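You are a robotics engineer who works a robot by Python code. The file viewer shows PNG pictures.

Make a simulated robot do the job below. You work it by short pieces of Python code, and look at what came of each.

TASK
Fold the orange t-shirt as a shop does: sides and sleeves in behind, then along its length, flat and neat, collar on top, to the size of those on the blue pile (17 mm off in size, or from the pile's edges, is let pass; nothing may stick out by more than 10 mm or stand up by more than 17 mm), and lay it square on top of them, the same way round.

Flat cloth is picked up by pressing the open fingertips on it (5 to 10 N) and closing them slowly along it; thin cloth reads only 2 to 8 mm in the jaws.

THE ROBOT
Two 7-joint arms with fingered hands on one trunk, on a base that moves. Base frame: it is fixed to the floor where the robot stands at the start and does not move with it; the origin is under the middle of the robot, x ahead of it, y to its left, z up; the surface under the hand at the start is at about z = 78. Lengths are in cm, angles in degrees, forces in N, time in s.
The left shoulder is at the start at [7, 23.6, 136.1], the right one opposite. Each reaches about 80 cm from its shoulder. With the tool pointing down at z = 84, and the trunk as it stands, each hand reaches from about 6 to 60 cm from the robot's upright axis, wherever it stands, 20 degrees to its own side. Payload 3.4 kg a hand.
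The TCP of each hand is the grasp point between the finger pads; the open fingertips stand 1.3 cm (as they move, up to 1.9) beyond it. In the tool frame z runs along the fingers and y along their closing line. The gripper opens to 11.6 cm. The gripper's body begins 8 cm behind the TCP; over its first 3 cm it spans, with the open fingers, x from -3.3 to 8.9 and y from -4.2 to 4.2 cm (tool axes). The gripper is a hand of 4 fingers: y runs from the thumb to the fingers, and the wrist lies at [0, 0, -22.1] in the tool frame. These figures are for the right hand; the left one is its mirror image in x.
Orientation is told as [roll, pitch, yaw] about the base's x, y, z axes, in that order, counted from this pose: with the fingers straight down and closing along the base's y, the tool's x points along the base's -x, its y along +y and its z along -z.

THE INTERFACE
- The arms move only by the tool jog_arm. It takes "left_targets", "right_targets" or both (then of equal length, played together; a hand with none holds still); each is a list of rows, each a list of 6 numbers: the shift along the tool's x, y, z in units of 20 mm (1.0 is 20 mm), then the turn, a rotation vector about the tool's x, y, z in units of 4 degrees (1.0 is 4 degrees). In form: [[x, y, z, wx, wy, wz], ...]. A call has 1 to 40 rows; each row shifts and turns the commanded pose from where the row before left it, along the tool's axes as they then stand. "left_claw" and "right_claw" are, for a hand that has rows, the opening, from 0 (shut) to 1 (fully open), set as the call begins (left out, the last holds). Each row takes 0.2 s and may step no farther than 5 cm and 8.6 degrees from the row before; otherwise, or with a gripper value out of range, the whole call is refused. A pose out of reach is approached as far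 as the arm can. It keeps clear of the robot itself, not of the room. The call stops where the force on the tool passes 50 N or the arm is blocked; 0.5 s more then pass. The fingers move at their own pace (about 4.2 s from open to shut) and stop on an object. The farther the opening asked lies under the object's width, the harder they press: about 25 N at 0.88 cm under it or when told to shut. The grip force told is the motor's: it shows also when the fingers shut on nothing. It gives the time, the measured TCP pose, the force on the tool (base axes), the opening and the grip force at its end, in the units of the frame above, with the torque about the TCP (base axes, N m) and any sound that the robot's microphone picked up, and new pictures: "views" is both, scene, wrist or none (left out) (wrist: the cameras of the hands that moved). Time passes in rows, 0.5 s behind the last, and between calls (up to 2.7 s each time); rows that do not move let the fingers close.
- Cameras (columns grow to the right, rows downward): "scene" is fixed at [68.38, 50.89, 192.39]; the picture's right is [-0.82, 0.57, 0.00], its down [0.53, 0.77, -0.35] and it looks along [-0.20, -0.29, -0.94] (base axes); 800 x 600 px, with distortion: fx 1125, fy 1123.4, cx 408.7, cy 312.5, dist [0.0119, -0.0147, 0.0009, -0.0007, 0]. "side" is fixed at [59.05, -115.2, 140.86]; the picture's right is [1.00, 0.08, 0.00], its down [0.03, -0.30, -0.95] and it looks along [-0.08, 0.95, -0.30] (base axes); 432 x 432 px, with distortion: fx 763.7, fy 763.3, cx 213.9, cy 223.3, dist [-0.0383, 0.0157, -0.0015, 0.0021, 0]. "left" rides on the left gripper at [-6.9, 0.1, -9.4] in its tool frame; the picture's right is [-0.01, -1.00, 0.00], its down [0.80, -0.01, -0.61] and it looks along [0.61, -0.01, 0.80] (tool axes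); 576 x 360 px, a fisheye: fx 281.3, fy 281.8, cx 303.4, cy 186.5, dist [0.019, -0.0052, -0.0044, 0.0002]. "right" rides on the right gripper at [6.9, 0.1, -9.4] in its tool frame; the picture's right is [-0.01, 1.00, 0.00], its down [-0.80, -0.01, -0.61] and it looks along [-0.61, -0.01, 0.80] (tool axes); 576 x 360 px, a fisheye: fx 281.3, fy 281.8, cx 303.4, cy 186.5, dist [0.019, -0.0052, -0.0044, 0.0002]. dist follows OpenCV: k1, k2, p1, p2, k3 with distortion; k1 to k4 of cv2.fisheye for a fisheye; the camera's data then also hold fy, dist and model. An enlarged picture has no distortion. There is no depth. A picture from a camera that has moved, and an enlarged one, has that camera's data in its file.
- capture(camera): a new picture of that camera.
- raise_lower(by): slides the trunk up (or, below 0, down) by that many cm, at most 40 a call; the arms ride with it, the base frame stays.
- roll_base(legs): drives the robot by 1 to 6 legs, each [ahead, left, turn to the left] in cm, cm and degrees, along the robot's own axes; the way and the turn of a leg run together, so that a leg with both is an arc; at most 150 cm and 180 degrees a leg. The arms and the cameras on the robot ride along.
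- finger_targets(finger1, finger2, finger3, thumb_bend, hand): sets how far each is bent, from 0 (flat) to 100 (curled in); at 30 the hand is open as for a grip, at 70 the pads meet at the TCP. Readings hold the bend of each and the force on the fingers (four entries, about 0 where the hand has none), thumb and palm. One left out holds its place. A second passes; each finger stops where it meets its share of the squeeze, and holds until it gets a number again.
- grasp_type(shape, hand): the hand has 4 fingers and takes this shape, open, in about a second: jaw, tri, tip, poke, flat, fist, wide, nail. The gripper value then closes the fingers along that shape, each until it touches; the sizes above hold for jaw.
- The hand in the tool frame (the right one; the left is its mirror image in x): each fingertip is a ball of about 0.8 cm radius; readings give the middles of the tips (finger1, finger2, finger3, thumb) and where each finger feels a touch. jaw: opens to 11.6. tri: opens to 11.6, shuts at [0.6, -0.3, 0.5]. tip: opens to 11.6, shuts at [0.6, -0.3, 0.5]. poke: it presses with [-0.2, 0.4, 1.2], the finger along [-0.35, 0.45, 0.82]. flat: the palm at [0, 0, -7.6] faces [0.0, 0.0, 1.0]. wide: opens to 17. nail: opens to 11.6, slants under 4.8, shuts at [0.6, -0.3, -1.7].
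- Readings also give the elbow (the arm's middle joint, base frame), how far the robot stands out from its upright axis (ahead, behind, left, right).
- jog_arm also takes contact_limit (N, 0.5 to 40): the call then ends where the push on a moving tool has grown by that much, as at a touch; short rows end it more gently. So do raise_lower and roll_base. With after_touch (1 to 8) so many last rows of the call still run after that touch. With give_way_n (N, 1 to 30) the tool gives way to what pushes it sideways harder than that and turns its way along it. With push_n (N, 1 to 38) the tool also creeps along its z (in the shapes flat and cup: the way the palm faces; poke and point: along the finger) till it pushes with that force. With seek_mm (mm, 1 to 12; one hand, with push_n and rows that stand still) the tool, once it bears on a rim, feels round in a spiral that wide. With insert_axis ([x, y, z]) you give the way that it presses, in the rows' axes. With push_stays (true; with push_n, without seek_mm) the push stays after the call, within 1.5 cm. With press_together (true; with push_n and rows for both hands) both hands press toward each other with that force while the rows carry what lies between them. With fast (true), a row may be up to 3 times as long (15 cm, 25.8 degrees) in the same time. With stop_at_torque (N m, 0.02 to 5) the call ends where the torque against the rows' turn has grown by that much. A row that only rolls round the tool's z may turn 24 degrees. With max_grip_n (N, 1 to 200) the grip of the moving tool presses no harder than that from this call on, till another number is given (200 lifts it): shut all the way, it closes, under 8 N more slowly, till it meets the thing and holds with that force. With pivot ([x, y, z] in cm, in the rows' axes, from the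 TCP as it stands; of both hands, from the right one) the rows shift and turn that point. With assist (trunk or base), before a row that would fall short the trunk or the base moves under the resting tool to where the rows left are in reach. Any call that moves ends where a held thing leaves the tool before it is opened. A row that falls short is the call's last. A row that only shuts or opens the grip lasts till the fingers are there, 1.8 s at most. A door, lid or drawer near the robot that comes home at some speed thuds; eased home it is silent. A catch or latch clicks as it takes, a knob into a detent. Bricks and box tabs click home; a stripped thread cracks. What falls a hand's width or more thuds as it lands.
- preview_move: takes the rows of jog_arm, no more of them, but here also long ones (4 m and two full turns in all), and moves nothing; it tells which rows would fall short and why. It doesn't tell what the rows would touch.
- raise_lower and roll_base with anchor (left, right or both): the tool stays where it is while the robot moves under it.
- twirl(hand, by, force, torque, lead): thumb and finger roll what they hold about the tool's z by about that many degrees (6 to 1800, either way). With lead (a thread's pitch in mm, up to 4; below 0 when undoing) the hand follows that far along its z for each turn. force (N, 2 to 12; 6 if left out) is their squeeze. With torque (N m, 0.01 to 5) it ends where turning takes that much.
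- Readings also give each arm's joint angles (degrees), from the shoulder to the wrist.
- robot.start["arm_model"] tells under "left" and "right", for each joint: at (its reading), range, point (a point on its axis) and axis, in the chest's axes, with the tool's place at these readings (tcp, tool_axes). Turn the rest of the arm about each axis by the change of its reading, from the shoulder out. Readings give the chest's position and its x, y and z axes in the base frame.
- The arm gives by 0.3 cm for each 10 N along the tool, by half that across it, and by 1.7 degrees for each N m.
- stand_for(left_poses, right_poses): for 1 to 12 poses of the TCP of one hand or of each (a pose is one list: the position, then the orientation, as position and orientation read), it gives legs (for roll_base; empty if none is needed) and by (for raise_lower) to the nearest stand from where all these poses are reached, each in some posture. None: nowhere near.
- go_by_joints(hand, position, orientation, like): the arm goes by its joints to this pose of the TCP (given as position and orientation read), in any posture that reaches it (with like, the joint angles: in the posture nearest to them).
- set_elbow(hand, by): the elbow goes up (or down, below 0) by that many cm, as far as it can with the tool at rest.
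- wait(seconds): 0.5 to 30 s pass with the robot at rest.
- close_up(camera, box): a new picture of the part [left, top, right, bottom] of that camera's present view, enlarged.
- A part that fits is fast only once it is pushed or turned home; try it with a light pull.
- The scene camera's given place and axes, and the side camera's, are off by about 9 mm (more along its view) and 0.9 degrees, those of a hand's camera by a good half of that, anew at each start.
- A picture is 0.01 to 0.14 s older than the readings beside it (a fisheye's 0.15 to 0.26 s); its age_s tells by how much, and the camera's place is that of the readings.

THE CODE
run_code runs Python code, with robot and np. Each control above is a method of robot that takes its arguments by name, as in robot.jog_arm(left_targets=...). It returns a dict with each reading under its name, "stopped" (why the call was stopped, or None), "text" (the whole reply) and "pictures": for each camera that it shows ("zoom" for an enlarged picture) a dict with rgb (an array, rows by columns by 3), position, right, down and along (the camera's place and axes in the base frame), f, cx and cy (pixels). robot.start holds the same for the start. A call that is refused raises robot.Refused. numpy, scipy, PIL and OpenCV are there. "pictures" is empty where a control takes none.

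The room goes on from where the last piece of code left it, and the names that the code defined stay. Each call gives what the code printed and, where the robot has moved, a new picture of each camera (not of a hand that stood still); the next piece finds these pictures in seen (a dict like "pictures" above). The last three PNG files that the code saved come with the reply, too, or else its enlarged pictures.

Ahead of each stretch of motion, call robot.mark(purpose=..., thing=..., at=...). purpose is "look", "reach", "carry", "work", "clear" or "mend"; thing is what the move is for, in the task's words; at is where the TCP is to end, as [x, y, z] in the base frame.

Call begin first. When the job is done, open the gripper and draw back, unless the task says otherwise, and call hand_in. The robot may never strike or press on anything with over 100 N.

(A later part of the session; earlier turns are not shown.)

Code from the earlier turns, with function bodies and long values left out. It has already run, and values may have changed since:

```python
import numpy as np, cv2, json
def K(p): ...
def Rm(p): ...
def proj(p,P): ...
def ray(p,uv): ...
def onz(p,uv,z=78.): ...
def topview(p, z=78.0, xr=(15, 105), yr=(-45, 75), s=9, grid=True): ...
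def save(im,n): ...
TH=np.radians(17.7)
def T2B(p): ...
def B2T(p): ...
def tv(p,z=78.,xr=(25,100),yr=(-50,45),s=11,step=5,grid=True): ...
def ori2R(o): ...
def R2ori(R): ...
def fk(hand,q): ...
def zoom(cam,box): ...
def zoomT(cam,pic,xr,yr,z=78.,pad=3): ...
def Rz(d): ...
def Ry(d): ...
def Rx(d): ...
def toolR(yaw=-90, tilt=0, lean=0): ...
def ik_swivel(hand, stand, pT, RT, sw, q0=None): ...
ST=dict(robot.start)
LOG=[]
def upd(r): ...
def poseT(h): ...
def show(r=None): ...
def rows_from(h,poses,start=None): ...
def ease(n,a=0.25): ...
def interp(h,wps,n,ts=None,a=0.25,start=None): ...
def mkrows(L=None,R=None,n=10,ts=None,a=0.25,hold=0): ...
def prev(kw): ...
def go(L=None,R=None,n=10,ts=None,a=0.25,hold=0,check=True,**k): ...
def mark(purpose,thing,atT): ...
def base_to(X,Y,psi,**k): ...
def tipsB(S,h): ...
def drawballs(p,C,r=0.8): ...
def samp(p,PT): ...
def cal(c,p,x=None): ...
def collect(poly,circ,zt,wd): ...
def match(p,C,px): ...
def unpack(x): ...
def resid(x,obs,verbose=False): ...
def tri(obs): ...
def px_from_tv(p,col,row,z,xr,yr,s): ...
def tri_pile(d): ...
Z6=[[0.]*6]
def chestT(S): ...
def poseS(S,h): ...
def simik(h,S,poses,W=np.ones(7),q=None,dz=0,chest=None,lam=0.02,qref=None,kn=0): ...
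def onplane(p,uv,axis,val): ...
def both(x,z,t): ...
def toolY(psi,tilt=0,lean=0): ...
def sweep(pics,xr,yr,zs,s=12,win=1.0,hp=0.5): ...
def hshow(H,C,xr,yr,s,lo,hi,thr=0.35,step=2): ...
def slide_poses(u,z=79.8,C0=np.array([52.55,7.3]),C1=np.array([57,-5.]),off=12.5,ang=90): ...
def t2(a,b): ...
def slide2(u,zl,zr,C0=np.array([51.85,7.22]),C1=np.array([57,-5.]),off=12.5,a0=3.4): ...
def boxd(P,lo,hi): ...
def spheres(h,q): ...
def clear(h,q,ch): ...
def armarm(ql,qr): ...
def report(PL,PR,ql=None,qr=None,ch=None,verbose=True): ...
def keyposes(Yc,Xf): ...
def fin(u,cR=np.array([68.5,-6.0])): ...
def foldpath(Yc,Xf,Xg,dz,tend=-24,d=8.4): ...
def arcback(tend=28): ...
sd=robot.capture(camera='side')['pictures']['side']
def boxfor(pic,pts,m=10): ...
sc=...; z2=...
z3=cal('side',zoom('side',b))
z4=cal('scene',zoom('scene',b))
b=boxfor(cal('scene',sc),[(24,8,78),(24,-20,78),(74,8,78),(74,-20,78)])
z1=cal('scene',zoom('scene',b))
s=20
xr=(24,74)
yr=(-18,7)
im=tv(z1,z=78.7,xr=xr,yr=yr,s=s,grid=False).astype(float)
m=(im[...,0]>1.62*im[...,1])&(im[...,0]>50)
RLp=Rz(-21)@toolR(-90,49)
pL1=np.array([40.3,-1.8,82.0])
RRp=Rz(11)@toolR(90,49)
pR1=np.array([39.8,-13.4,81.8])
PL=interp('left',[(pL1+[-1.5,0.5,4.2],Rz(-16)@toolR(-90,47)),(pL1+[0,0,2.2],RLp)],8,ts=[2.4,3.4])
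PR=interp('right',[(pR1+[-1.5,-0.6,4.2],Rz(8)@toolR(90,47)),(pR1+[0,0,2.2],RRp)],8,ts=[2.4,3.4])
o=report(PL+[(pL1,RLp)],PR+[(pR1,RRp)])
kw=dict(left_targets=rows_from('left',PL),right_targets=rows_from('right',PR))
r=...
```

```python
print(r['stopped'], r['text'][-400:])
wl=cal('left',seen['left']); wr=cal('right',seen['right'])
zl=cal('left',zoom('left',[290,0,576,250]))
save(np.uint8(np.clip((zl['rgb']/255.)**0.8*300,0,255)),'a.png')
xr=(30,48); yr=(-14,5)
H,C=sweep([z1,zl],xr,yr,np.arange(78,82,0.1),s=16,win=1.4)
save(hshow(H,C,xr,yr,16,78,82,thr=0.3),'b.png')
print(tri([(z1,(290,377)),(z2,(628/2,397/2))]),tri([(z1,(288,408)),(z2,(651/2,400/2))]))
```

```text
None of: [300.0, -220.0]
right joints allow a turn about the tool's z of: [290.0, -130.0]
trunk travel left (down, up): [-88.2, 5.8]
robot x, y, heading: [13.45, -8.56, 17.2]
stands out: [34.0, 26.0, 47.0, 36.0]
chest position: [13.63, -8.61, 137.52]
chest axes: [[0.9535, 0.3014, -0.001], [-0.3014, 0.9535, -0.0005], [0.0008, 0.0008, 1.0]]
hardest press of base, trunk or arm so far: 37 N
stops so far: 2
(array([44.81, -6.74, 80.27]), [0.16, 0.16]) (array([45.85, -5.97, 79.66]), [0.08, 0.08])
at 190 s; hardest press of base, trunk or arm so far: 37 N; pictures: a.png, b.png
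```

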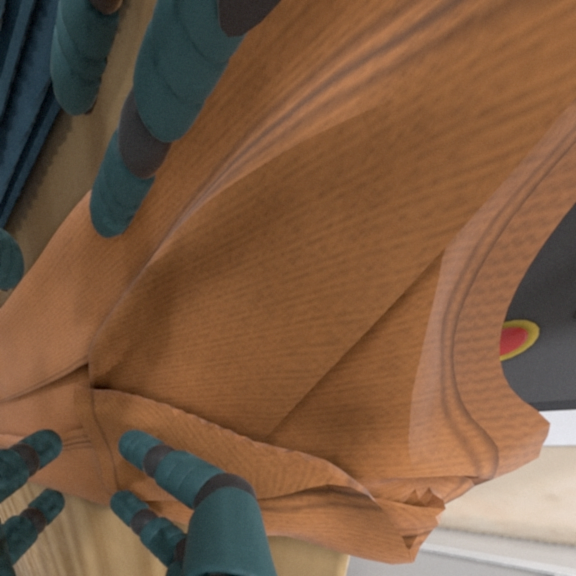

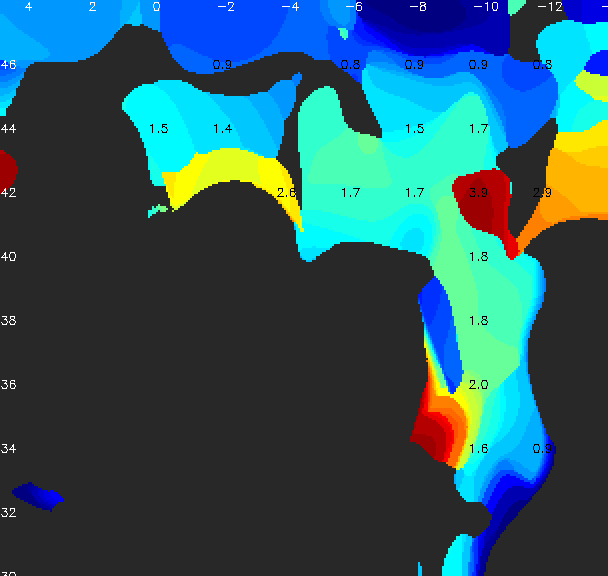

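```python
def chest_at(X,Y,psi=None,z=None):
    c,Rc=chestT(ST); b=ST['robot x, y, heading']; bT=B2T(np.array(b[:2],float)); p0=b[2]-np.degrees(TH)
    psi=p0 if psi is None else psi
    return (np.array([X+c[0]-bT[0],Y+c[1]-bT[1],c[2] if z is None else z]),Rz(psi-p0)@Rc)
def shifted(h,d): p,R=poseT(h); return (p+np.array(d,float),R)
hL=np.array([67.9,1.4,79.5]); hR=np.array([67.1,-14.3,79.5]); RhL=toolR(-90,0,-1.5); RhR=toolR(90,0,1.5)
for Xr,Yr in[(23,-12.2),(24,-11),(22,-12.2)]:
    print('---',Xr,Yr)
    d=[Xr-10.21,Yr+12.24,0]; ch=chest_at(Xr,Yr)
    PL=interp('left',[(hL+[-4,0,5.5],toolR(-90,10,-1.5)),(hL+[0,0,2.3],RhL)],12,ts=[3,4.2],start=shifted('left',d))+[(hL,RhL)]
    PR=interp('right',[(hR+[-4,0,5.5],toolR(90,10,1.5)),(hR+[0,0,2.3],RhR)],12,ts=[3,4.2],start=shifted('right',d))+[(hR,RhR)]
    o=report(PL,PR,ch=ch)
    # lift
    aL=np.array([55.5,1.5,94.]); aR=np.array([55.2,-14.2,94.])
    PL=interp('left',[(hL+[-3,0,5],toolR(-90,0,-1.5)),(aL,toolR(-90,8,-1.5))],12,start=(hL,RhL)); PR=interp('right',[(hR+[-3,0,5],toolR(90,0,1.5)),(aR,toolR(90,8,1.5))],12,start=(hR,RhR))
    o=report(PL,PR,o['left']['q'],o['right']['q'],ch=ch)
    for back in(14,17):
        ch2=chest_at(Xr-back,Yr); d=np.array([-back,0,0.])
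        QL=interp('left',[([35,1.7,88.5],toolR(-90,28,-1.5)),([31.5,1.7,81.5],toolR(-90,38,-1.5))],12,start=(aL+d,PL[-1][1])); QR=interp('right',[([35,-14,88.5],toolR(90,28,1.5)),([31.7,-14,81.5],toolR(90,38,1.5))],12,start=(aR+d,PR[-1][1]))
        o2=report(QL,QR,o['left']['q'],o['right']['q'],ch=ch2)
```

```text
--- 23 -12.2
left end [ 30.  17. -58.  59.  39. -67.  36.] elbow [ 44.84  16.65 115.16] err 0.0 lim j4 36 {'torso': 7.2, 'col': 15.3, 'wall': 7.1, 'table': 8.3, 'pile': 14.0}
right end [  49.   -1.  -97.   42.   64.  -56. -128.] elbow [ 50.08 -33.   119.26] err 0.0 lim j2 22 {'torso': 4.7, 'col': 13.3, 'wall': 50.7, 'table': 8.3, 'pile': 6.6}
arm-arm 1.9
left end [ 15.  44. -57. 123.  29. -87.  63.] elbow [ 36.9   28.29 117.25] err 0.0 lim j4 21 {'torso': 7.3, 'col': 17.0, 'wall': 6.7, 'table': 8.6, 'pile': 15.8}
right end [  58.   23. -102.  110.   45.  -79.  -85.] elbow [ 51.65 -44.39 123.12] err 0.0 lim j2 23 {'torso': 4.9, 'col': 17.0, 'wall': 50.6, 'table': 8.6, 'pile': 8.6}
arm-arm 1.9
left end [-10.  42. -75. 105. -43. -61. 100.] elbow [ 12.76  27.25 115.5 ] err 0.0 lim j4 16 {'torso': 7.9, 'col': 8.9, 'wall': 5.0, 'table': 10.0, 'pile': 17.0}
right end [  35.    9. -128.   92.   -9.  -86.  -51.] elbow [ 30.02 -38.06 114.1 ] err 0.0 lim j3 19 {'torso': 6.2, 'col': 8.7, 'wall': 50.3, 'table': 9.9, 'pile': 10.8}
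arm-arm 1.8
left end [ -8.  41. -72. 104. -39. -59.  97.] elbow [ 10.76  26.97 115.18] err 0.0 lim j4 19 {'torso': 9.3, 'col': 11.8, 'wall': 5.5, 'table': 10.0, 'pile': 17.0}
right end [  37.   10. -125.   91.   -7.  -82.  -54.] elbow [ 27.89 -38.63 114.71] err 0.0 lim j3 22 {'torso': 6.5, 'col': 11.7, 'wall': 50.3, 'table': 9.9, 'pile': 10.8}
arm-arm 1.8
--- 24 -11
left end [ 29.  16. -57.  61.  36. -68.  37.] elbow [ 45.19  17.6  114.68] err 0.0 lim j4 35 {'torso': 7.1, 'col': 15.2, 'wall': 6.1, 'table': 8.3, 'pile': 14.9}
right end [  49.    4.  -99.   49.   63.  -56. -124.] elbow [ 51.31 -34.07 119.29] err 0.0 lim j3 25 {'torso': 5.5, 'col': 13.3, 'wall': 50.0, 'table': 8.3, 'pile': 7.0}
arm-arm 1.9
left end [ 13.  41. -57. 124.  26. -89.  63.] elbow [ 37.38  28.6  116.36] err 0.0 lim j4 20 {'torso': 7.2, 'col': 16.8, 'wall': 6.4, 'table': 8.6, 'pile': 15.8}
right end [  58.   26. -103.  114.   44.  -78.  -83.] elbow [ 52.36 -44.33 123.38] err 0.0 lim j2 28 {'torso': 5.7, 'col': 17.5, 'wall': 50.6, 'table': 8.6, 'pile': 8.6}
arm-arm 1.9
left end [-11.  40. -76. 104. -44. -62. 101.] elbow [ 13.42  27.69 115.01] err 0.0 lim j4 16 {'torso': 7.2, 'col': 7.6, 'wall': 4.6, 'table': 10.0, 'pile': 17.0}
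right end [  34.   11. -129.   94.  -10.  -87.  -50.] elbow [ 30.72 -37.75 114.01] err 0.0 lim j3 18 {'torso': 6.6, 'col': 7.7, 'wall': 50.3, 'table': 9.9, 'pile': 10.8}
arm-arm 1.8
left end [ -8.  39. -73. 104. -40. -60.  97.] elbow [ 11.42  27.44 114.72] err 0.0 lim j4 18 {'torso': 8.4, 'col': 10.6, 'wall': 5.1, 'table': 10.0, 'pile': 17.0}
right end [  37.   12. -126.   93.   -9.  -83.  -53.] elbow [ 28.62 -38.36 114.65] err 0.0 lim j3 21 {'torso': 6.8, 'col': 10.7, 'wall': 50.3, 'table': 9.9, 'pile': 10.8}
arm-arm 1.8
--- 22 -12.2
left end [ 32.  15. -58.  55.  39. -66.  34.] elbow [ 44.58  15.9  115.5 ] err 0.0 lim j4 36 {'torso': 7.0, 'col': 15.3, 'wall': 7.1, 'table': 8.3, 'pile': 14.0}
right end [  49.   -3.  -96.   36.   66.  -55. -132.] elbow [ 49.02 -31.74 119.45] err 0.0 lim j2 20 {'torso': 4.3, 'col': 13.4, 'wall': 50.7, 'table': 8.3, 'pile': 6.6}
arm-arm 1.9
left end [ 16.  43. -57. 122.  30. -87.  62.] elbow [ 36.5   28.05 117.26] err 0.0 lim j4 22 {'torso': 7.1, 'col': 17.1, 'wall': 7.0, 'table': 8.6, 'pile': 15.8}
right end [  59.   23. -101.  109.   46.  -78.  -86.] elbow [ 50.89 -44.29 123.43] err 0.0 lim j2 21 {'torso': 4.5, 'col': 16.8, 'wall': 50.6, 'table': 8.6, 'pile': 8.6}
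arm-arm 1.9
left end [ -9.  41. -74. 105. -42. -60. 100.] elbow [ 12.22  27.2  115.4 ] err 0.0 lim j4 17 {'torso': 8.4, 'col': 9.8, 'wall': 5.1, 'table': 10.0, 'pile': 17.0}
right end [  36.    9. -127.   92.   -8.  -85.  -52.] elbow [ 29.4  -38.2  114.35] err 0.0 lim j3 20 {'torso': 6.3, 'col': 9.7, 'wall': 50.3, 'table': 9.9, 'pile': 10.8}
arm-arm 1.8
left end [ -7.  41. -72. 104. -37. -58.  96.] elbow [ 10.24  26.88 115.08] err 0.0 lim j4 20 {'torso': 9.7, 'col': 12.8, 'wall': 5.7, 'table': 10.0, 'pile': 17.0}
right end [  38.   10. -124.   91.   -7.  -81.  -54.] elbow [ 27.24 -38.73 114.95] err 0.0 lim j3 23 {'torso': 6.5, 'col': 12.7, 'wall': 50.3, 'table': 9.9, 'pile': 10.8}
arm-arm 1.8
at 190 s; hardest press of base, trunk or arm so far: 37 N; pictures: none, as the robot has not moved
```

```python
mark('reach','orange t-shirt',hL+[0,0,2.3])
r=upd(robot.roll_base(legs=[[13.3,0,0]])); show(r)
PL=interp('left',[(hL+[-4,0,5.0],toolR(-90,10,-1.5)),(hL+[0,0,2.3],RhL)],11,ts=[3,4.2])
PR=interp('right',[(hR+[-4,0,5.0],toolR(90,10,1.5)),(hR+[0,0,2.3],RhR)],11,ts=[3,4.2])
o=report(PL,PR)
kw=dict(left_targets=rows_from('left',PL),right_targets=rows_from('right',PR))
print(np.abs(np.array(kw['left_targets'])[:,3:]).max()*4)
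if o['aa']>1.4 and prev(kw):
    r=upd(robot.jog_arm(**kw)); show(r)
    b=boxfor(cal('scene',sc),[(60,6,78),(60,-18,78),(73,6,81),(73,-18,81)],4); z1=cal('scene',zoom('scene',b))
    b=boxfor(cal('side',sd),[(60,6,77),(60,-17,77),(74,6,86),(74,-17,86)],4); z2=cal('side',zoom('side',b))
    save(z1['rgb'],'a.png'); save(cv2.resize(z2['rgb'],None,fx=2,fy=2),'b.png')
```

```text
t 191.2 base T [ 23.88 -12.52] psi 0.0 chest z 137.52
left T [54.09 -1.87 84.48] ori [  48.8   -0.1 -110.8] F [-0.21 -0.98 -1.4 ] w 2.64 gf 0.2 elbow [ 27.67  27.49 115.7 ] q [-12.  42. -64. 105. -51. -40.  86.]
right T [ 53.56 -13.44  84.3 ] ori [-48.8  -0.2 100.9] F [ 0.52  0.99 -0.5 ] w 2.61 gf 0.1 elbow [ 45.44 -41.16 114.9 ] q [  36.   16. -123.   94.  -23.  -81.  -62.]
left end [ 28.  22. -57.  71.  38. -72.  40.] elbow [ 45.1   18.93 115.02] err 0.0 lim j4 35 {'torso': 8.0, 'col': 15.1, 'wall': 7.1, 'table': 9.7, 'pile': 13.9}
right end [  51.    6.  -97.   57.   61.  -60. -119.] elbow [ 52.36 -36.3  119.83] err 0.0 lim j3 25 {'torso': 5.9, 'col': 13.1, 'wall': 50.7, 'table': 9.5, 'pile': 6.5}
arm-arm 1.9
6.443331387472032
preview: every row is in reach
t 194.1 base T [ 23.88 -12.52] psi 0.0 chest z 137.52
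left T [67.7   1.36 81.9 ] ori [  0.4  -1.5 -90.1] F [-0.63 -0.01 -0.2 ] w 2.64 gf 0.1 elbow [ 44.22  18.85 114.8 ] q [ 27.  21. -56.  71.  36. -72.  39.]
right T [ 66.87 -14.32  81.94] ori [-0.1 -1.7 90.1] F [-0.38  0.12  0.3 ] w 2.64 gf 0.1 elbow [ 51.73 -36.56 119.9 ] q [  51.    7.  -97.   58.   61.  -60. -120.]
at 194 s; hardest press of base, trunk or arm so far: 37 N; pictures: scene, right, left, side, a.png, b.png
```

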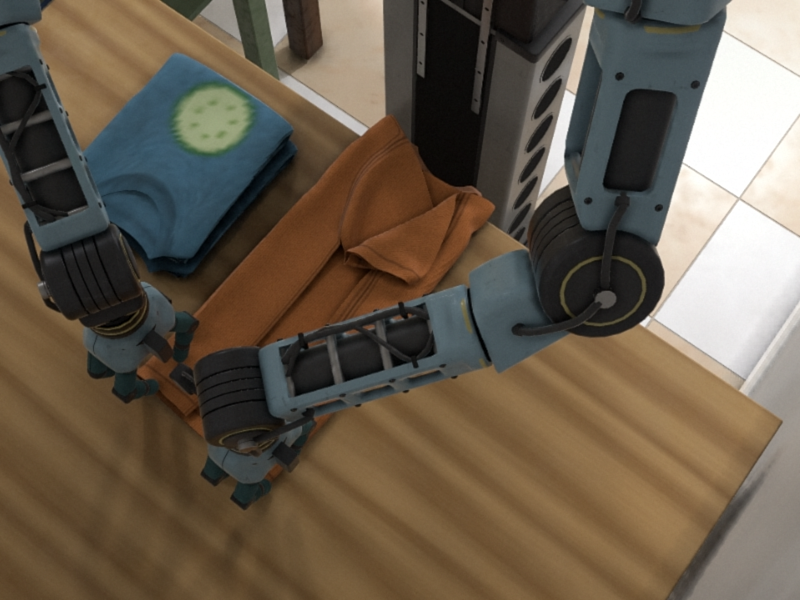

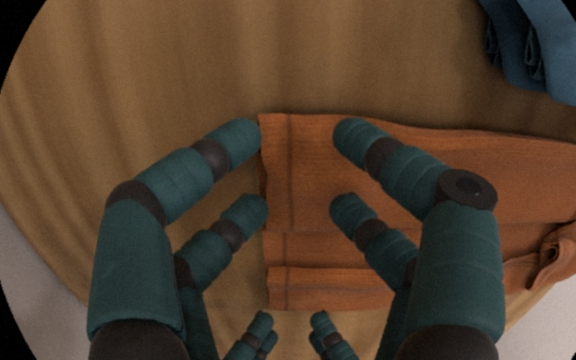

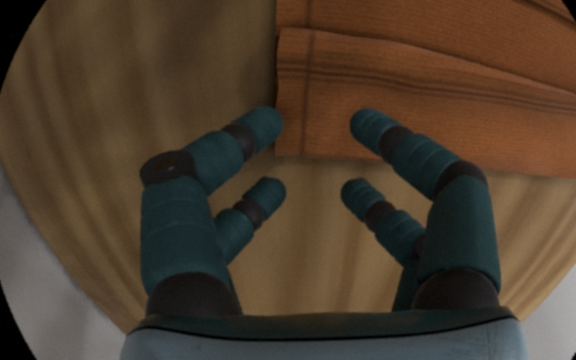

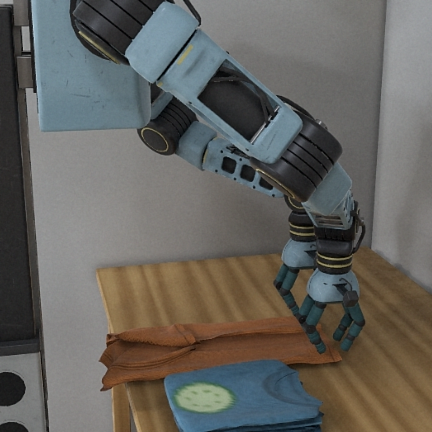

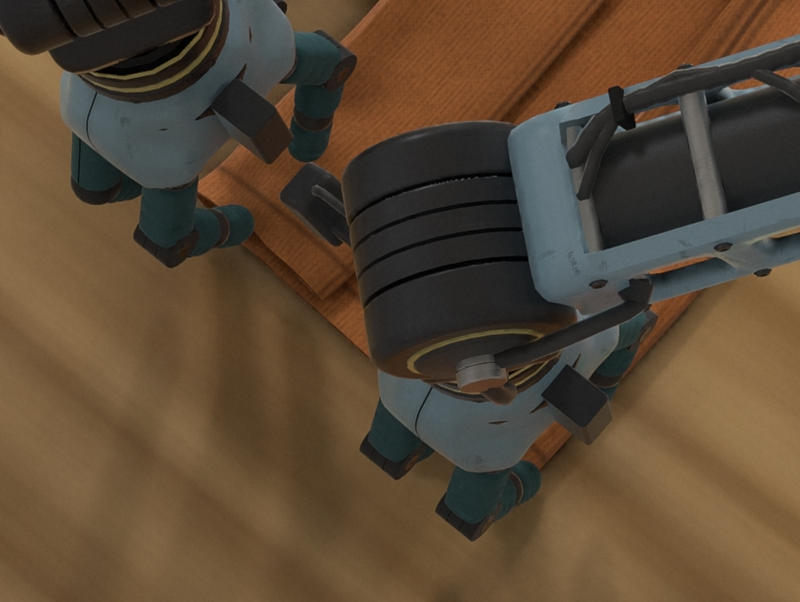

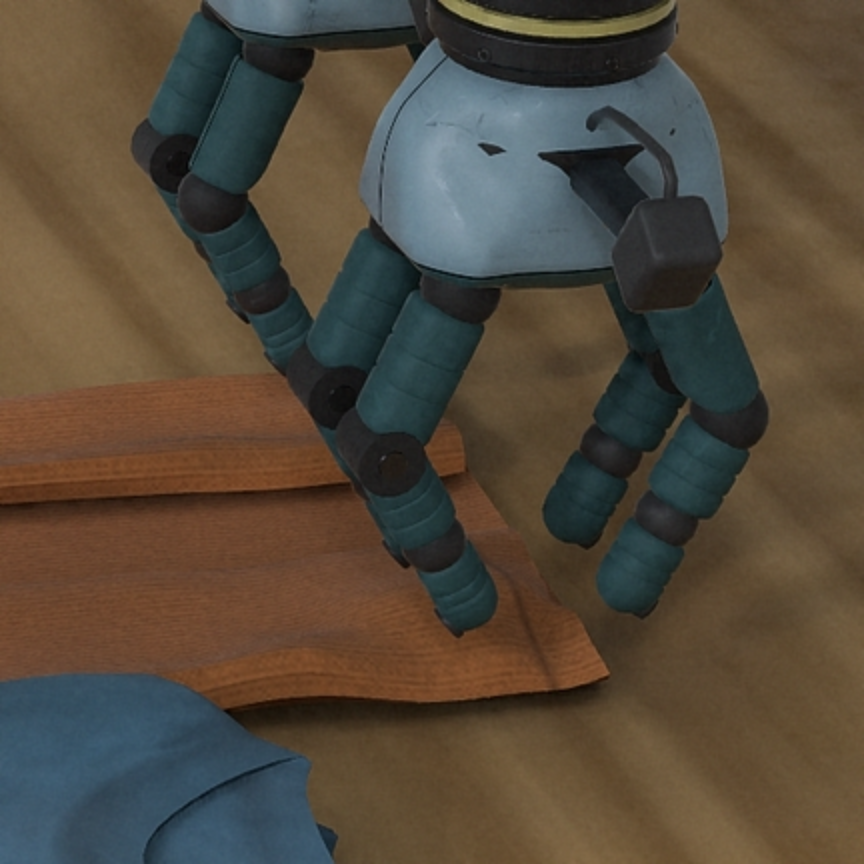

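```python
wl=cal('left',seen['left']); wr=cal('right',seen['right'])
a=tv(wl,z=78.7,xr=(61,73),yr=(-8,6),s=32,step=1); b=tv(wr,z=78.7,xr=(61,73),yr=(-20,-6),s=32,step=1)
save(np.uint8(np.clip((np.hstack([a,b])/255.)**0.8*290,0,255)),'a.png')
```

```text
at 194 s; hardest press of base, trunk or arm so far: 37 N; pictures: a.png
```

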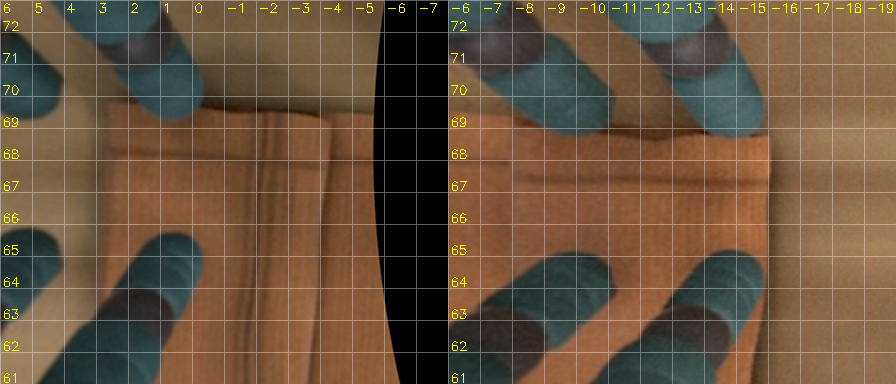

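```python
hL=np.array([67.85,1.4,79.75]); hR=np.array([67.05,-14.3,79.75])
mark('reach','orange t-shirt',hL)
r=go(L=[(hL,RhL)],R=[(hR,RhR)],n=4,check=False)
r=upd(robot.jog_arm(left_targets=Z6*4,right_targets=Z6*4,push_n=6.5)); show(r)
r=upd(robot.jog_arm(left_targets=Z6*6,right_targets=Z6*6,push_n=6.5,left_claw=0,right_claw=0,max_grip_n=25)); show(r)
print([l for l in r['text'].split('\n') if 'fingertips' in l or 'finger forces' in l])
b=boxfor(cal('side',sd),[(60,6,77),(60,-17,77),(74,6,84),(74,-17,84)],4); z2=cal('side',zoom('side',b))
save(cv2.resize(z2['rgb'],None,fx=2,fy=2),'b.png')
zl=zoom('left',[230,40,410,220]); zr=zoom('right',[210,70,390,250]); save(np.uint8(np.clip((np.hstack([zl['rgb'],zr['rgb']])/255.)**0.8*290,0,255)),'a.png')
```

```text
t 195.7 base T [ 23.88 -12.52] psi 0.0 chest z 137.52
left T [67.79  1.42 79.79] ori [ -0.2  -1.5 -90. ] F [-0.03 -0.1   0.1 ] w 2.64 gf 0.2 elbow [ 44.62  17.46 114.6 ] q [ 28.  18. -56.  64.  36. -69.  37.]
right T [ 67.07 -14.29  79.75] ori [-0.1 -1.3 90. ] F [-0.09 -0.29  0.9 ] w 2.64 gf 0.0 elbow [ 51.01 -34.54 119.1 ] q [  48.    3.  -97.   49.   61.  -57. -123.]
t 196.9 base T [ 23.88 -12.52] psi 0.0 chest z 137.54
left T [67.77  1.39 79.53] ori [ -0.3  -1.7 -90. ] F [-0.91  2.08  8.3 ] w 2.7 gf 0.0 elbow [ 44.75  17.21 114.6 ] q [ 28.  18. -56.  63.  37. -69.  36.]
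right T [ 67.   -14.31  79.58] ori [ 0.  -1.4 90. ] F [-0.63 -0.32  5.3 ] w 2.64 gf 0.1 elbow [ 50.88 -34.29 119.  ] q [  48.    2.  -96.   48.   61.  -57. -124.]
t 200.2 base T [ 23.88 -12.52] psi 0.0 chest z 137.53
left T [67.78  1.38 79.49] ori [ -0.3  -1.6 -90. ] F [-2.18  0.07  6.6 ] w 0.23 gf 25.1 elbow [ 44.72  17.11 114.6 ] q [ 28.  18. -56.  62.  37. -68.  36.]
right T [ 67.   -14.27  79.6 ] ori [ 0.  -1.6 90.1] F [-1.36  0.01  6.9 ] w 0.0 gf 24.5 elbow [ 50.88 -34.29 119.  ] q [  48.    2.  -96.   48.   61.  -57. -124.]
['left_finger forces: [0.0, 0.1, 0.0, 0.0, 0.0, 0.1]', 'left_fingertips: [[-1.97, 0.63, 0.37], [1.99, 0.33, 0.47], [1.85, -0.64, 0.54], [-1.87, -1.17, 0.39]]', 'right_finger forces: [0.0, 0.0, 0.0, 0.0, 0.0, 0.1]', 'right_fingertips: [[1.88, 0.71, 0.56], [-1.88, 1.23, 0.48], [-1.89, -0.26, 0.54], [1.9, -0.17, 0.5]]']
at 200 s; hardest press of base, trunk or arm so far: 37 N; pictures: scene, right, left, side, b.png, a.png
```

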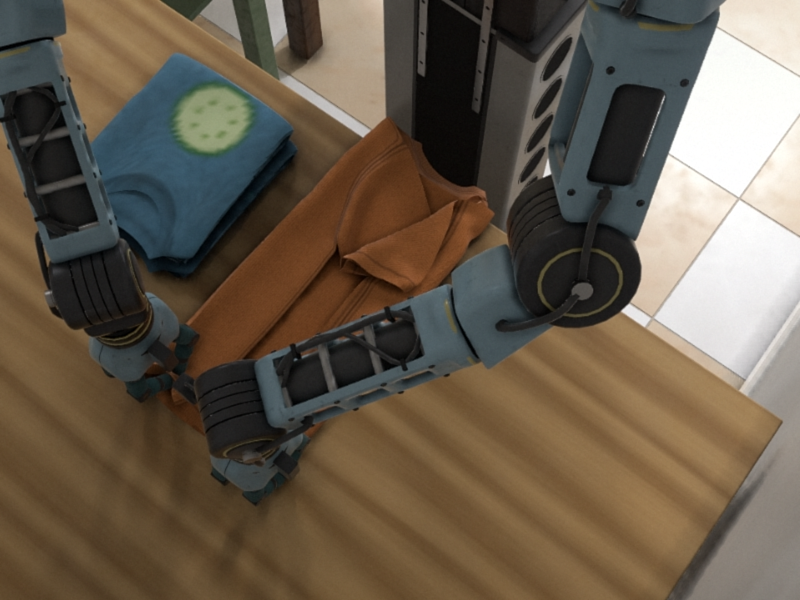

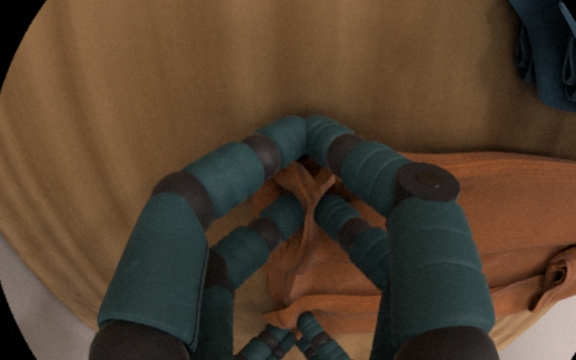

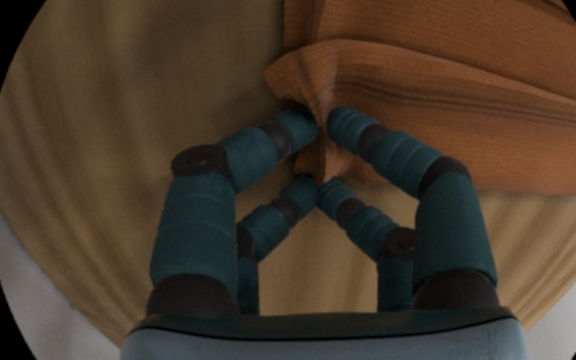

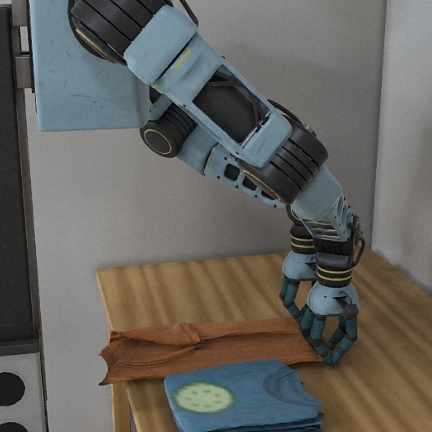

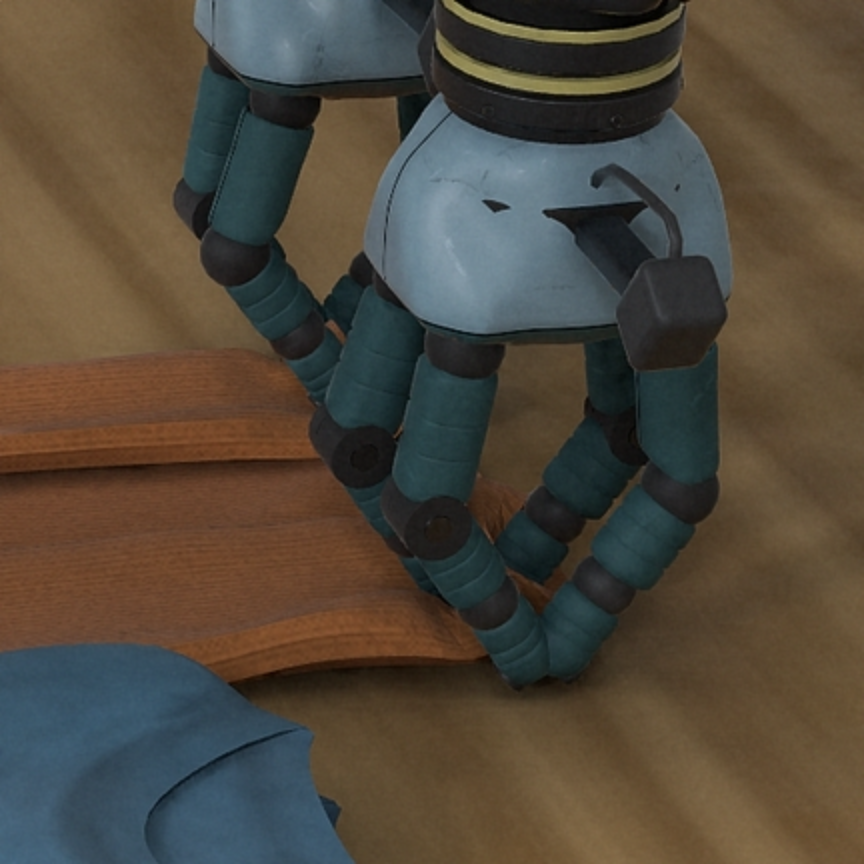

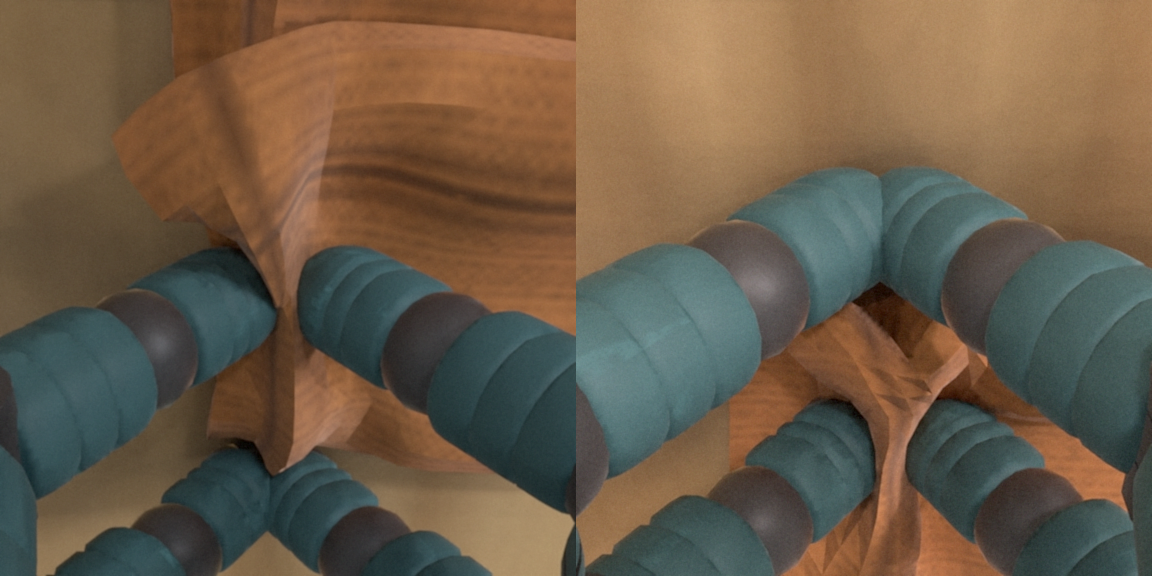

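```python
wl=cal('left',seen['left']); wr=cal('right',seen['right'])
b=boxfor(cal('scene',sc),[(24,8,78),(24,-20,78),(74,8,78),(74,-20,78)]); z1=cal('scene',zoom('scene',b))
a=tv(z1,z=78.7,xr=(24,74),yr=(-19,7),s=17,step=2)
a2=tv(wl,z=78.7,xr=(59,73),yr=(-8,6),s=30,step=1); b2=tv(wr,z=78.7,xr=(59,73),yr=(-20,-6),s=30,step=1)
rt=np.vstack([a2,b2]); rt=np.pad(rt,((0,max(0,a.shape[0]-rt.shape[0])),(0,0),(0,0)))[:a.shape[0]]
save(np.hstack([a,np.uint8(np.clip((rt/255.)**0.8*290,0,255))]),'a.png')
b=boxfor(cal('side',sd),[(24,6,73),(24,-17,73),(38,6,82),(38,-17,82)],2); z3=cal('side',zoom('side',b))
save(cv2.resize(z3['rgb'],None,fx=2,fy=2,interpolation=cv2.INTER_CUBIC),'c.png')
b=boxfor(cal('scene',sc),[(25,5,78),(25,-16,78),(37,5,80),(37,-16,80)],2); z4=cal('scene',zoom('scene',b)); save(z4['rgb'],'b.png')
```

```text
at 200 s; hardest press of base, trunk or arm so far: 37 N; pictures: a.png, c.png, b.png
```

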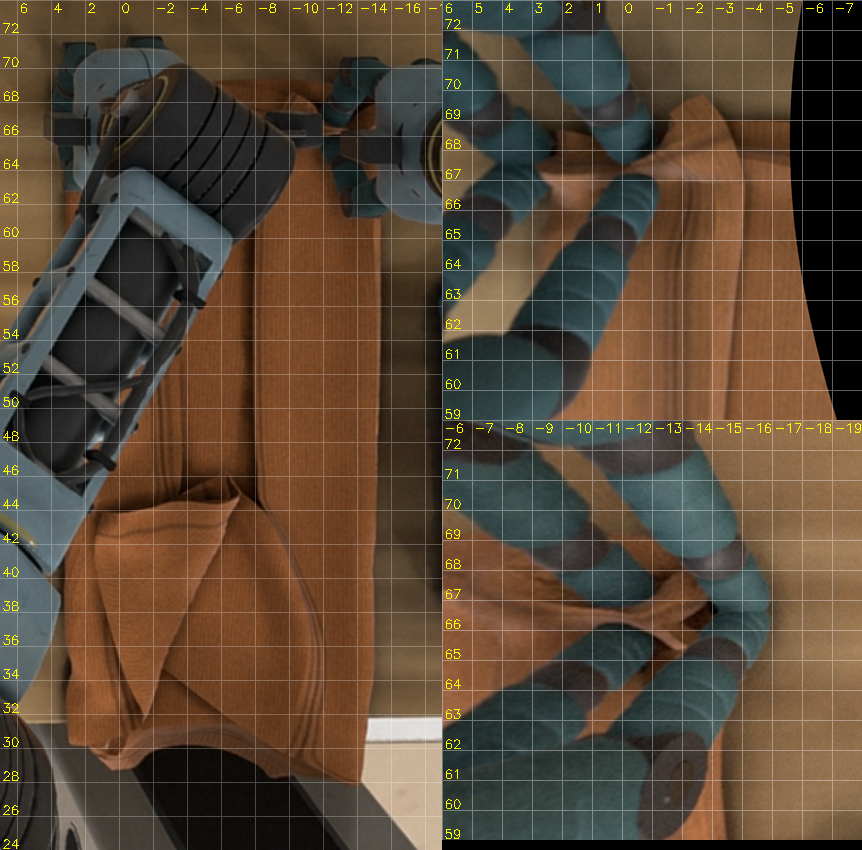

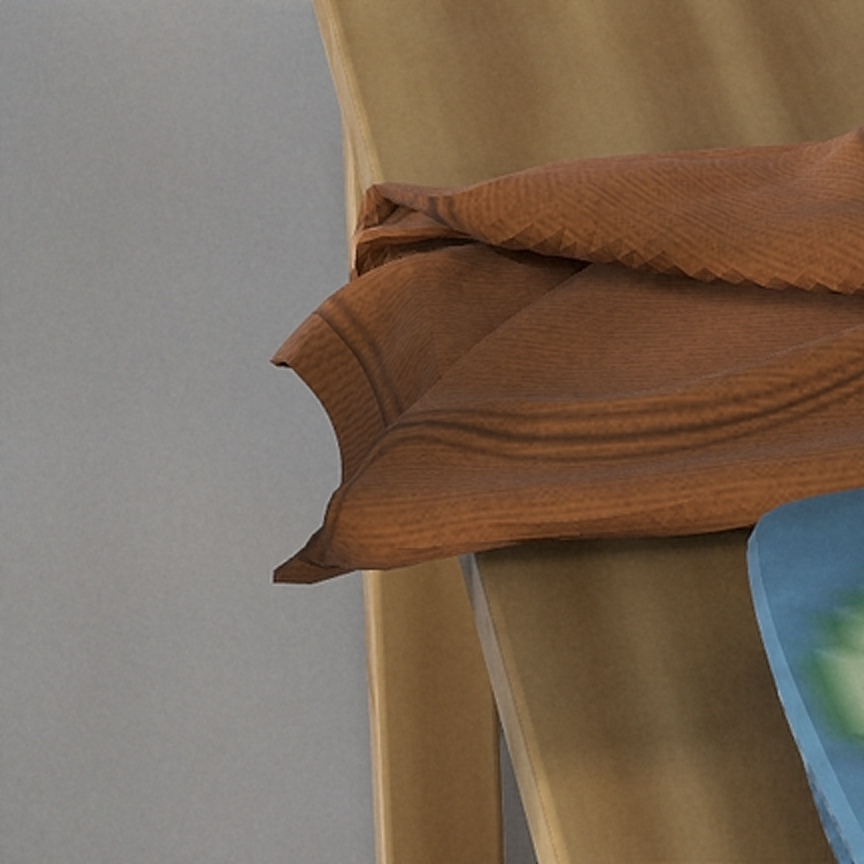

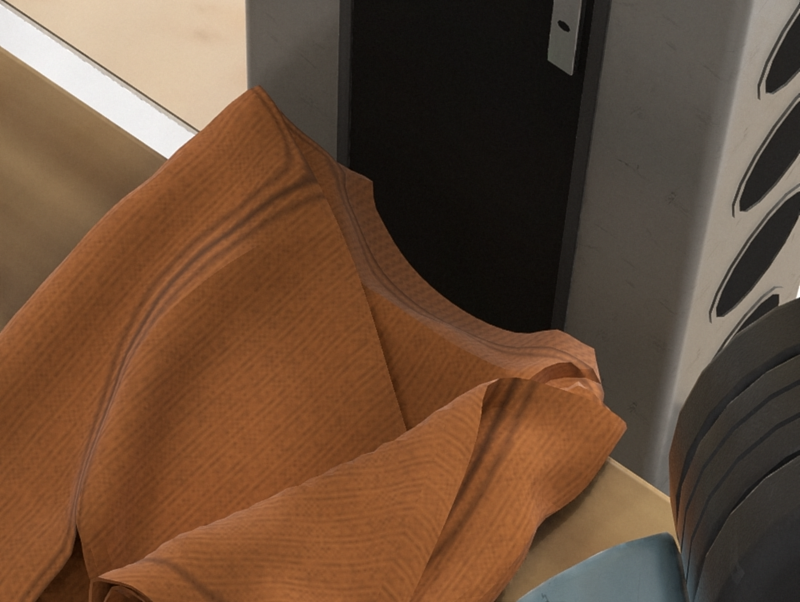

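```python
print('R tip',tri([(z4,(373,181)),(z3,(273/2,578/2))]))
print('L tip',tri([(z4,(594,349)),(z3,(271/2,360/2))]))
print('L sh',tri([(z4,(627,426)),(z3,(374/2,185/2))]))
for p in[(330,560),(330,505),(345,487)]: print('R sh',p,tri([(z4,(258,86)),(z3,(p[0]/2,p[1]/2))]))
```

```text
R tip (array([27.09, -9.85, 75.63]), [0.23, 0.23])
L tip (array([27.85, -0.09, 76.34]), [0.18, 0.18])
L sh (array([30.83,  3.09, 79.41]), [0.2, 0.2])
R sh (330, 560) (array([ 28.04, -14.13,  78.38]), [0.38, 0.38])
R sh (330, 505) (array([ 28.32, -13.71,  79.44]), [0.17, 0.17])
R sh (345, 487) (array([ 28.6 , -13.58,  79.83]), [0.26, 0.26])
at 200 s; hardest press of base, trunk or arm so far: 37 N; pictures: none, as the robot has not moved
```

```python
p0=cal('scene',robot.start['pictures']['scene'])
save(tv(p0,z=78.4,xr=(28,92),yr=(-22,42),s=14,step=2),'a.png')
print([(i,round(r['time_s'],1),list(r['pictures'].keys())) for i,r in enumerate(LOG) if r.get('pictures')])
import glob,os
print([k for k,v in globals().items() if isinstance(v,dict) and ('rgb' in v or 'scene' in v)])
print(sorted(glob.glob('*.png'))[-40:], os.getcwd())
```

```text
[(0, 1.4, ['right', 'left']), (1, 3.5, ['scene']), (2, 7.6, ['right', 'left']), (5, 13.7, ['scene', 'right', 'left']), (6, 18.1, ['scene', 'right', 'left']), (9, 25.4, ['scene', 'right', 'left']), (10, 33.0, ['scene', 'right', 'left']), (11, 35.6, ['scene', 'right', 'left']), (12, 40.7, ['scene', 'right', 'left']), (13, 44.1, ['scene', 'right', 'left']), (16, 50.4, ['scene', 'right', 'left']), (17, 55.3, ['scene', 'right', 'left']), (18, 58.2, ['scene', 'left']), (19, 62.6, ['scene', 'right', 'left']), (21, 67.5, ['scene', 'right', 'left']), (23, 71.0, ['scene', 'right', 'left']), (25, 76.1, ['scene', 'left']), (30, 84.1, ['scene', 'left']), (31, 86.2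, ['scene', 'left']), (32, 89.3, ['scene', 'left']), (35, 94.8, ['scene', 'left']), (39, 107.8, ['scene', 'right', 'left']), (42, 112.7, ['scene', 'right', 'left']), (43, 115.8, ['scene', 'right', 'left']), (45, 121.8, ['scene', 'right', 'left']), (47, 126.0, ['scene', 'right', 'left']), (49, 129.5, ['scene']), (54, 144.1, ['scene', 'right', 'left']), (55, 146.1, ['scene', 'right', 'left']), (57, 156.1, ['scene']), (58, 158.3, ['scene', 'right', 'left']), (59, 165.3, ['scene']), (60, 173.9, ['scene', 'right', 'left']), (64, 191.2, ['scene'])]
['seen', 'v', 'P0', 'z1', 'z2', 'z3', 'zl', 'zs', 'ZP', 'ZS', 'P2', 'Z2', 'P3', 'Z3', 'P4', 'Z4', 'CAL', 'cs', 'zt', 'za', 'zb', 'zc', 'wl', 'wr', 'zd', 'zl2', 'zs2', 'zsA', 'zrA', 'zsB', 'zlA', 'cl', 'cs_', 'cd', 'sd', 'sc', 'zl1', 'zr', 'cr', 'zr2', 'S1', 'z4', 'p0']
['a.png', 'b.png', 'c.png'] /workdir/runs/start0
at 200 s; hardest press of base, trunk or arm so far: 37 N; pictures: a.png
```

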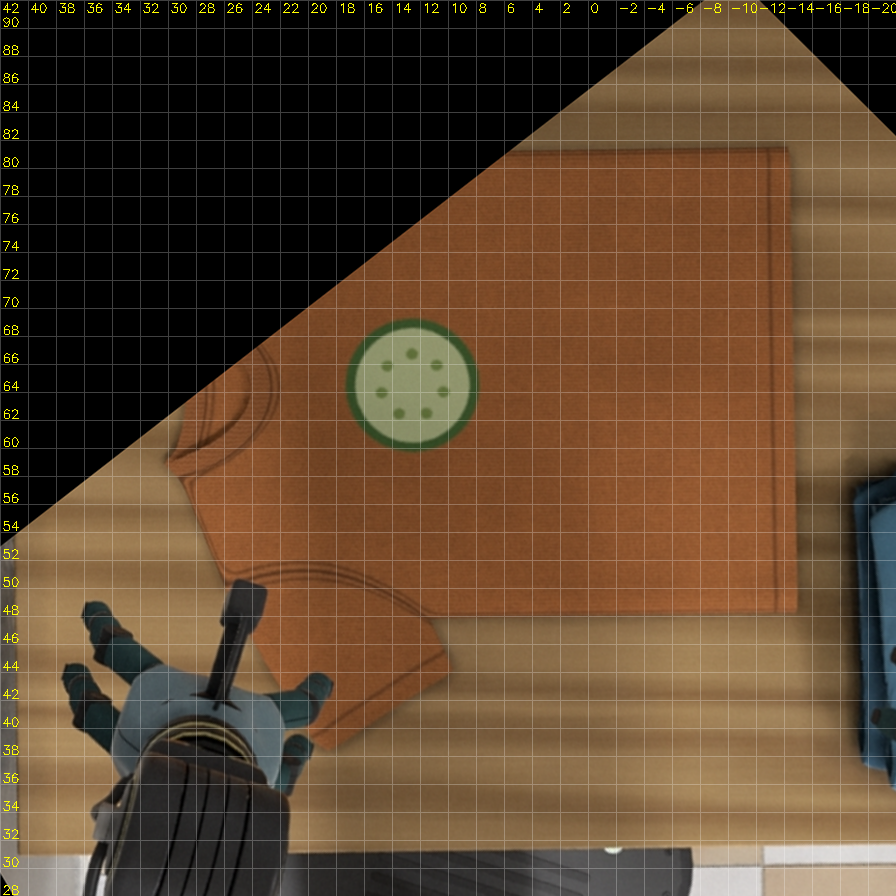

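```python
pl,Rl=poseT('left'); pr,Rr=poseT('right')
aL=np.array([55.3,1.7,93.2]); aR=np.array([55.0,-14.0,93.2])
PL=interp('left',[(pl+[-1.2,0,2.2],toolR(-90,0,-1.5)),(pl+[-5.3,0.1,7.5],toolR(-90,2,-1.5)),(aL,toolR(-90,10,-1.5))],13)
PR=interp('right',[(pr+[-1.2,0,2.2],toolR(90,0,1.5)),(pr+[-5.1,0.1,7.5],toolR(90,2,1.5)),(aR,toolR(90,10,1.5))],13)
o=report(PL,PR); kw=dict(left_targets=rows_from('left',PL),right_targets=rows_from('right',PR))
if o['aa']>1.4 and prev(kw):
    mark('work','orange t-shirt',[30.9,2.0,81.6])
    r=upd(robot.jog_arm(**kw)); show(r)
b=boxfor(cal('side',sd),[(25,6,77),(25,-17,77),(70,6,98),(70,-17,98)],4); z2=cal('side',zoom('side',b))
save(cv2.resize(z2['rgb'],None,fx=2,fy=2),'b.png')
```

```text
left end [ 10.  44. -55. 125.  24. -85.  63.] elbow [ 35.88  28.42 116.94] err 0.0 lim j4 19 {'torso': 7.4, 'col': 16.9, 'wall': 6.6, 'table': 8.6, 'pile': 15.7}
right end [  55.   23. -102.  111.   40.  -80.  -83.] elbow [ 51.68 -44.23 122.01] err 0.0 lim j2 25 {'torso': 5.1, 'col': 17.1, 'wall': 50.4, 'table': 8.7, 'pile': 8.6}
arm-arm 1.9
preview: every row is in reach
t 203.3 base T [ 23.88 -12.52] psi 0.0 chest z 137.52
left T [55.32  1.67 92.86] ori [ 10.3  -1.5 -90. ] F [-0.15 -0.79 -0.7 ] w 0.26 gf 24.7 elbow [ 35.59  28.32 116.6 ] q [  8.  44. -55. 125.  22. -85.  62.]
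right T [ 55.04 -13.91  92.97] ori [-10.   -1.2  89.7] F [ 0.12  0.7  -0.3 ] w 0.0 gf 25.1 elbow [ 51.61 -44.18 121.6 ] q [  54.   23. -102.  111.   39.  -81.  -83.]
at 203 s; hardest press of base, trunk or arm so far: 37 N; pictures: scene, right, left, side, b.png
```

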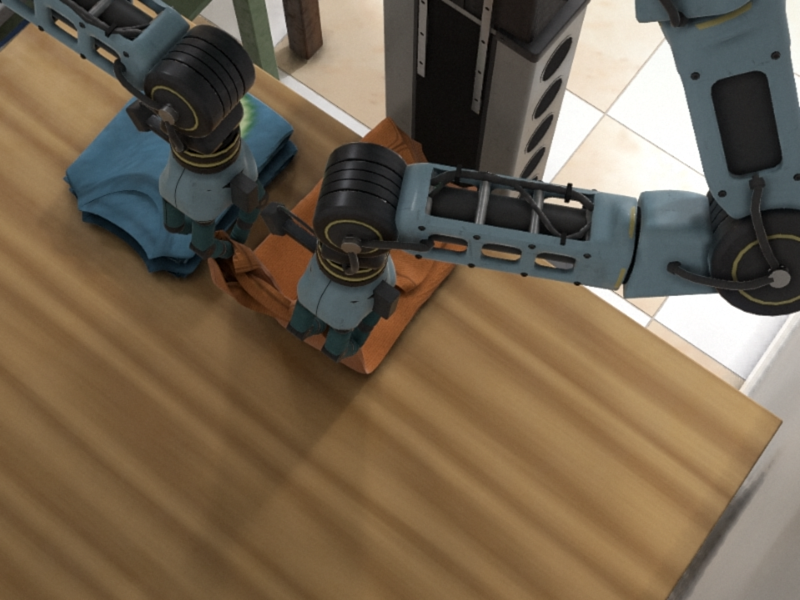

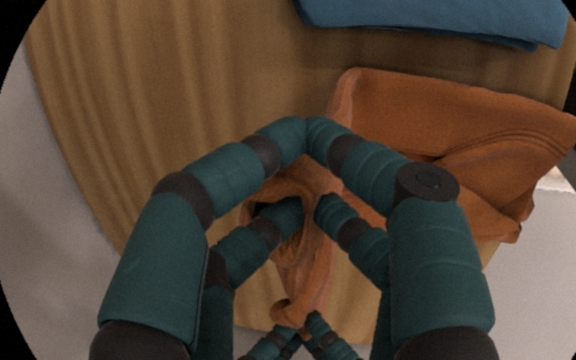

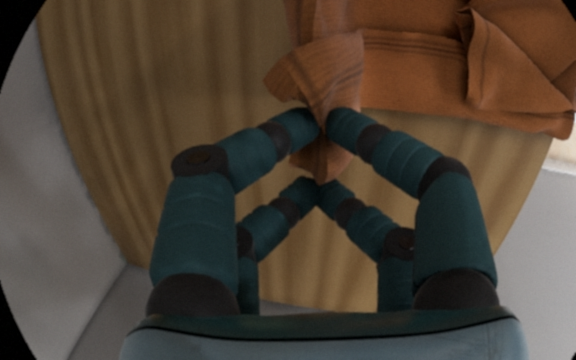

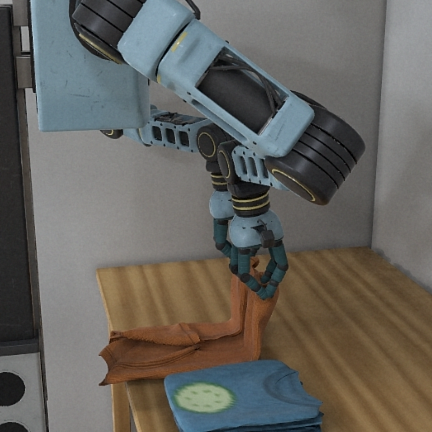

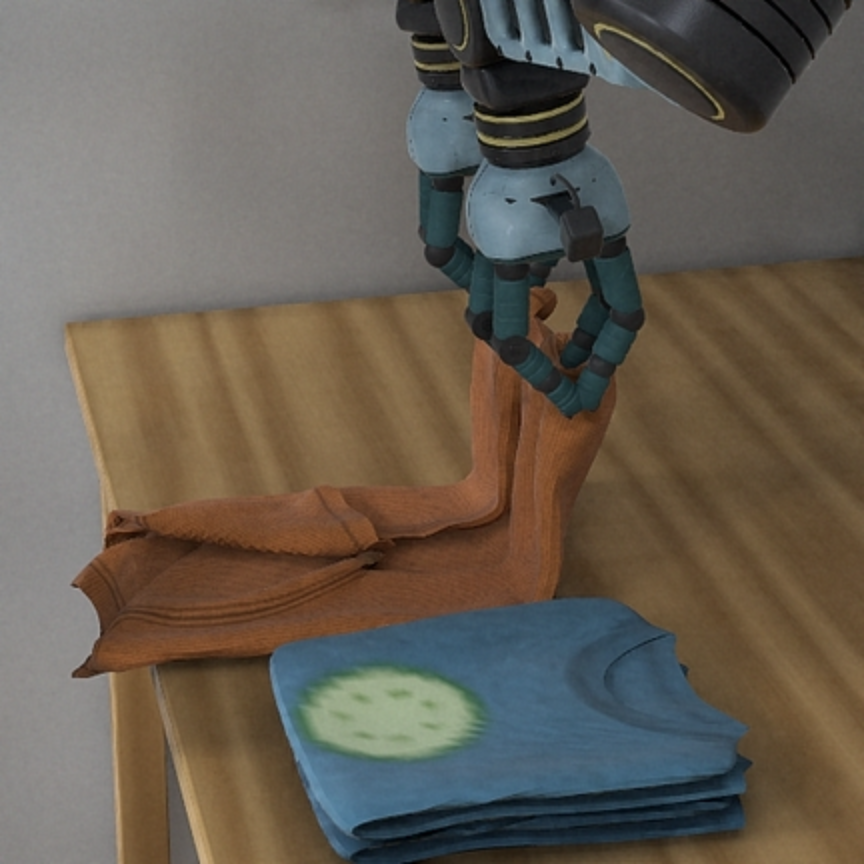

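```python
b=boxfor(cal('scene',sc),[(50,5,78),(50,-17,78),(60,5,93),(60,-17,93)],4); z1=cal('scene',zoom('scene',b)); save(np.uint8(np.clip((z1['rgb']/255.)**0.8*290,0,255)),'a.png')
zl=zoom('left',[230,0,410,200]); zr=zoom('right',[210,140,400,340]); save(np.uint8(np.clip((np.hstack([zl['rgb'],zr['rgb']])/255.)**0.8*290,0,255)),'c.png')
b=boxfor(cal('side',sd),[(48,4,78),(48,-17,78),(62,4,96),(62,-17,96)],2); z2=cal('side',zoom('side',b))
save(cv2.resize(z2['rgb'],None,fx=2,fy=2,interpolation=cv2.INTER_CUBIC),'b.png')
```

```text
at 208 s; hardest press of base, trunk or arm so far: 37 N; pictures: a.png, c.png, b.png
```

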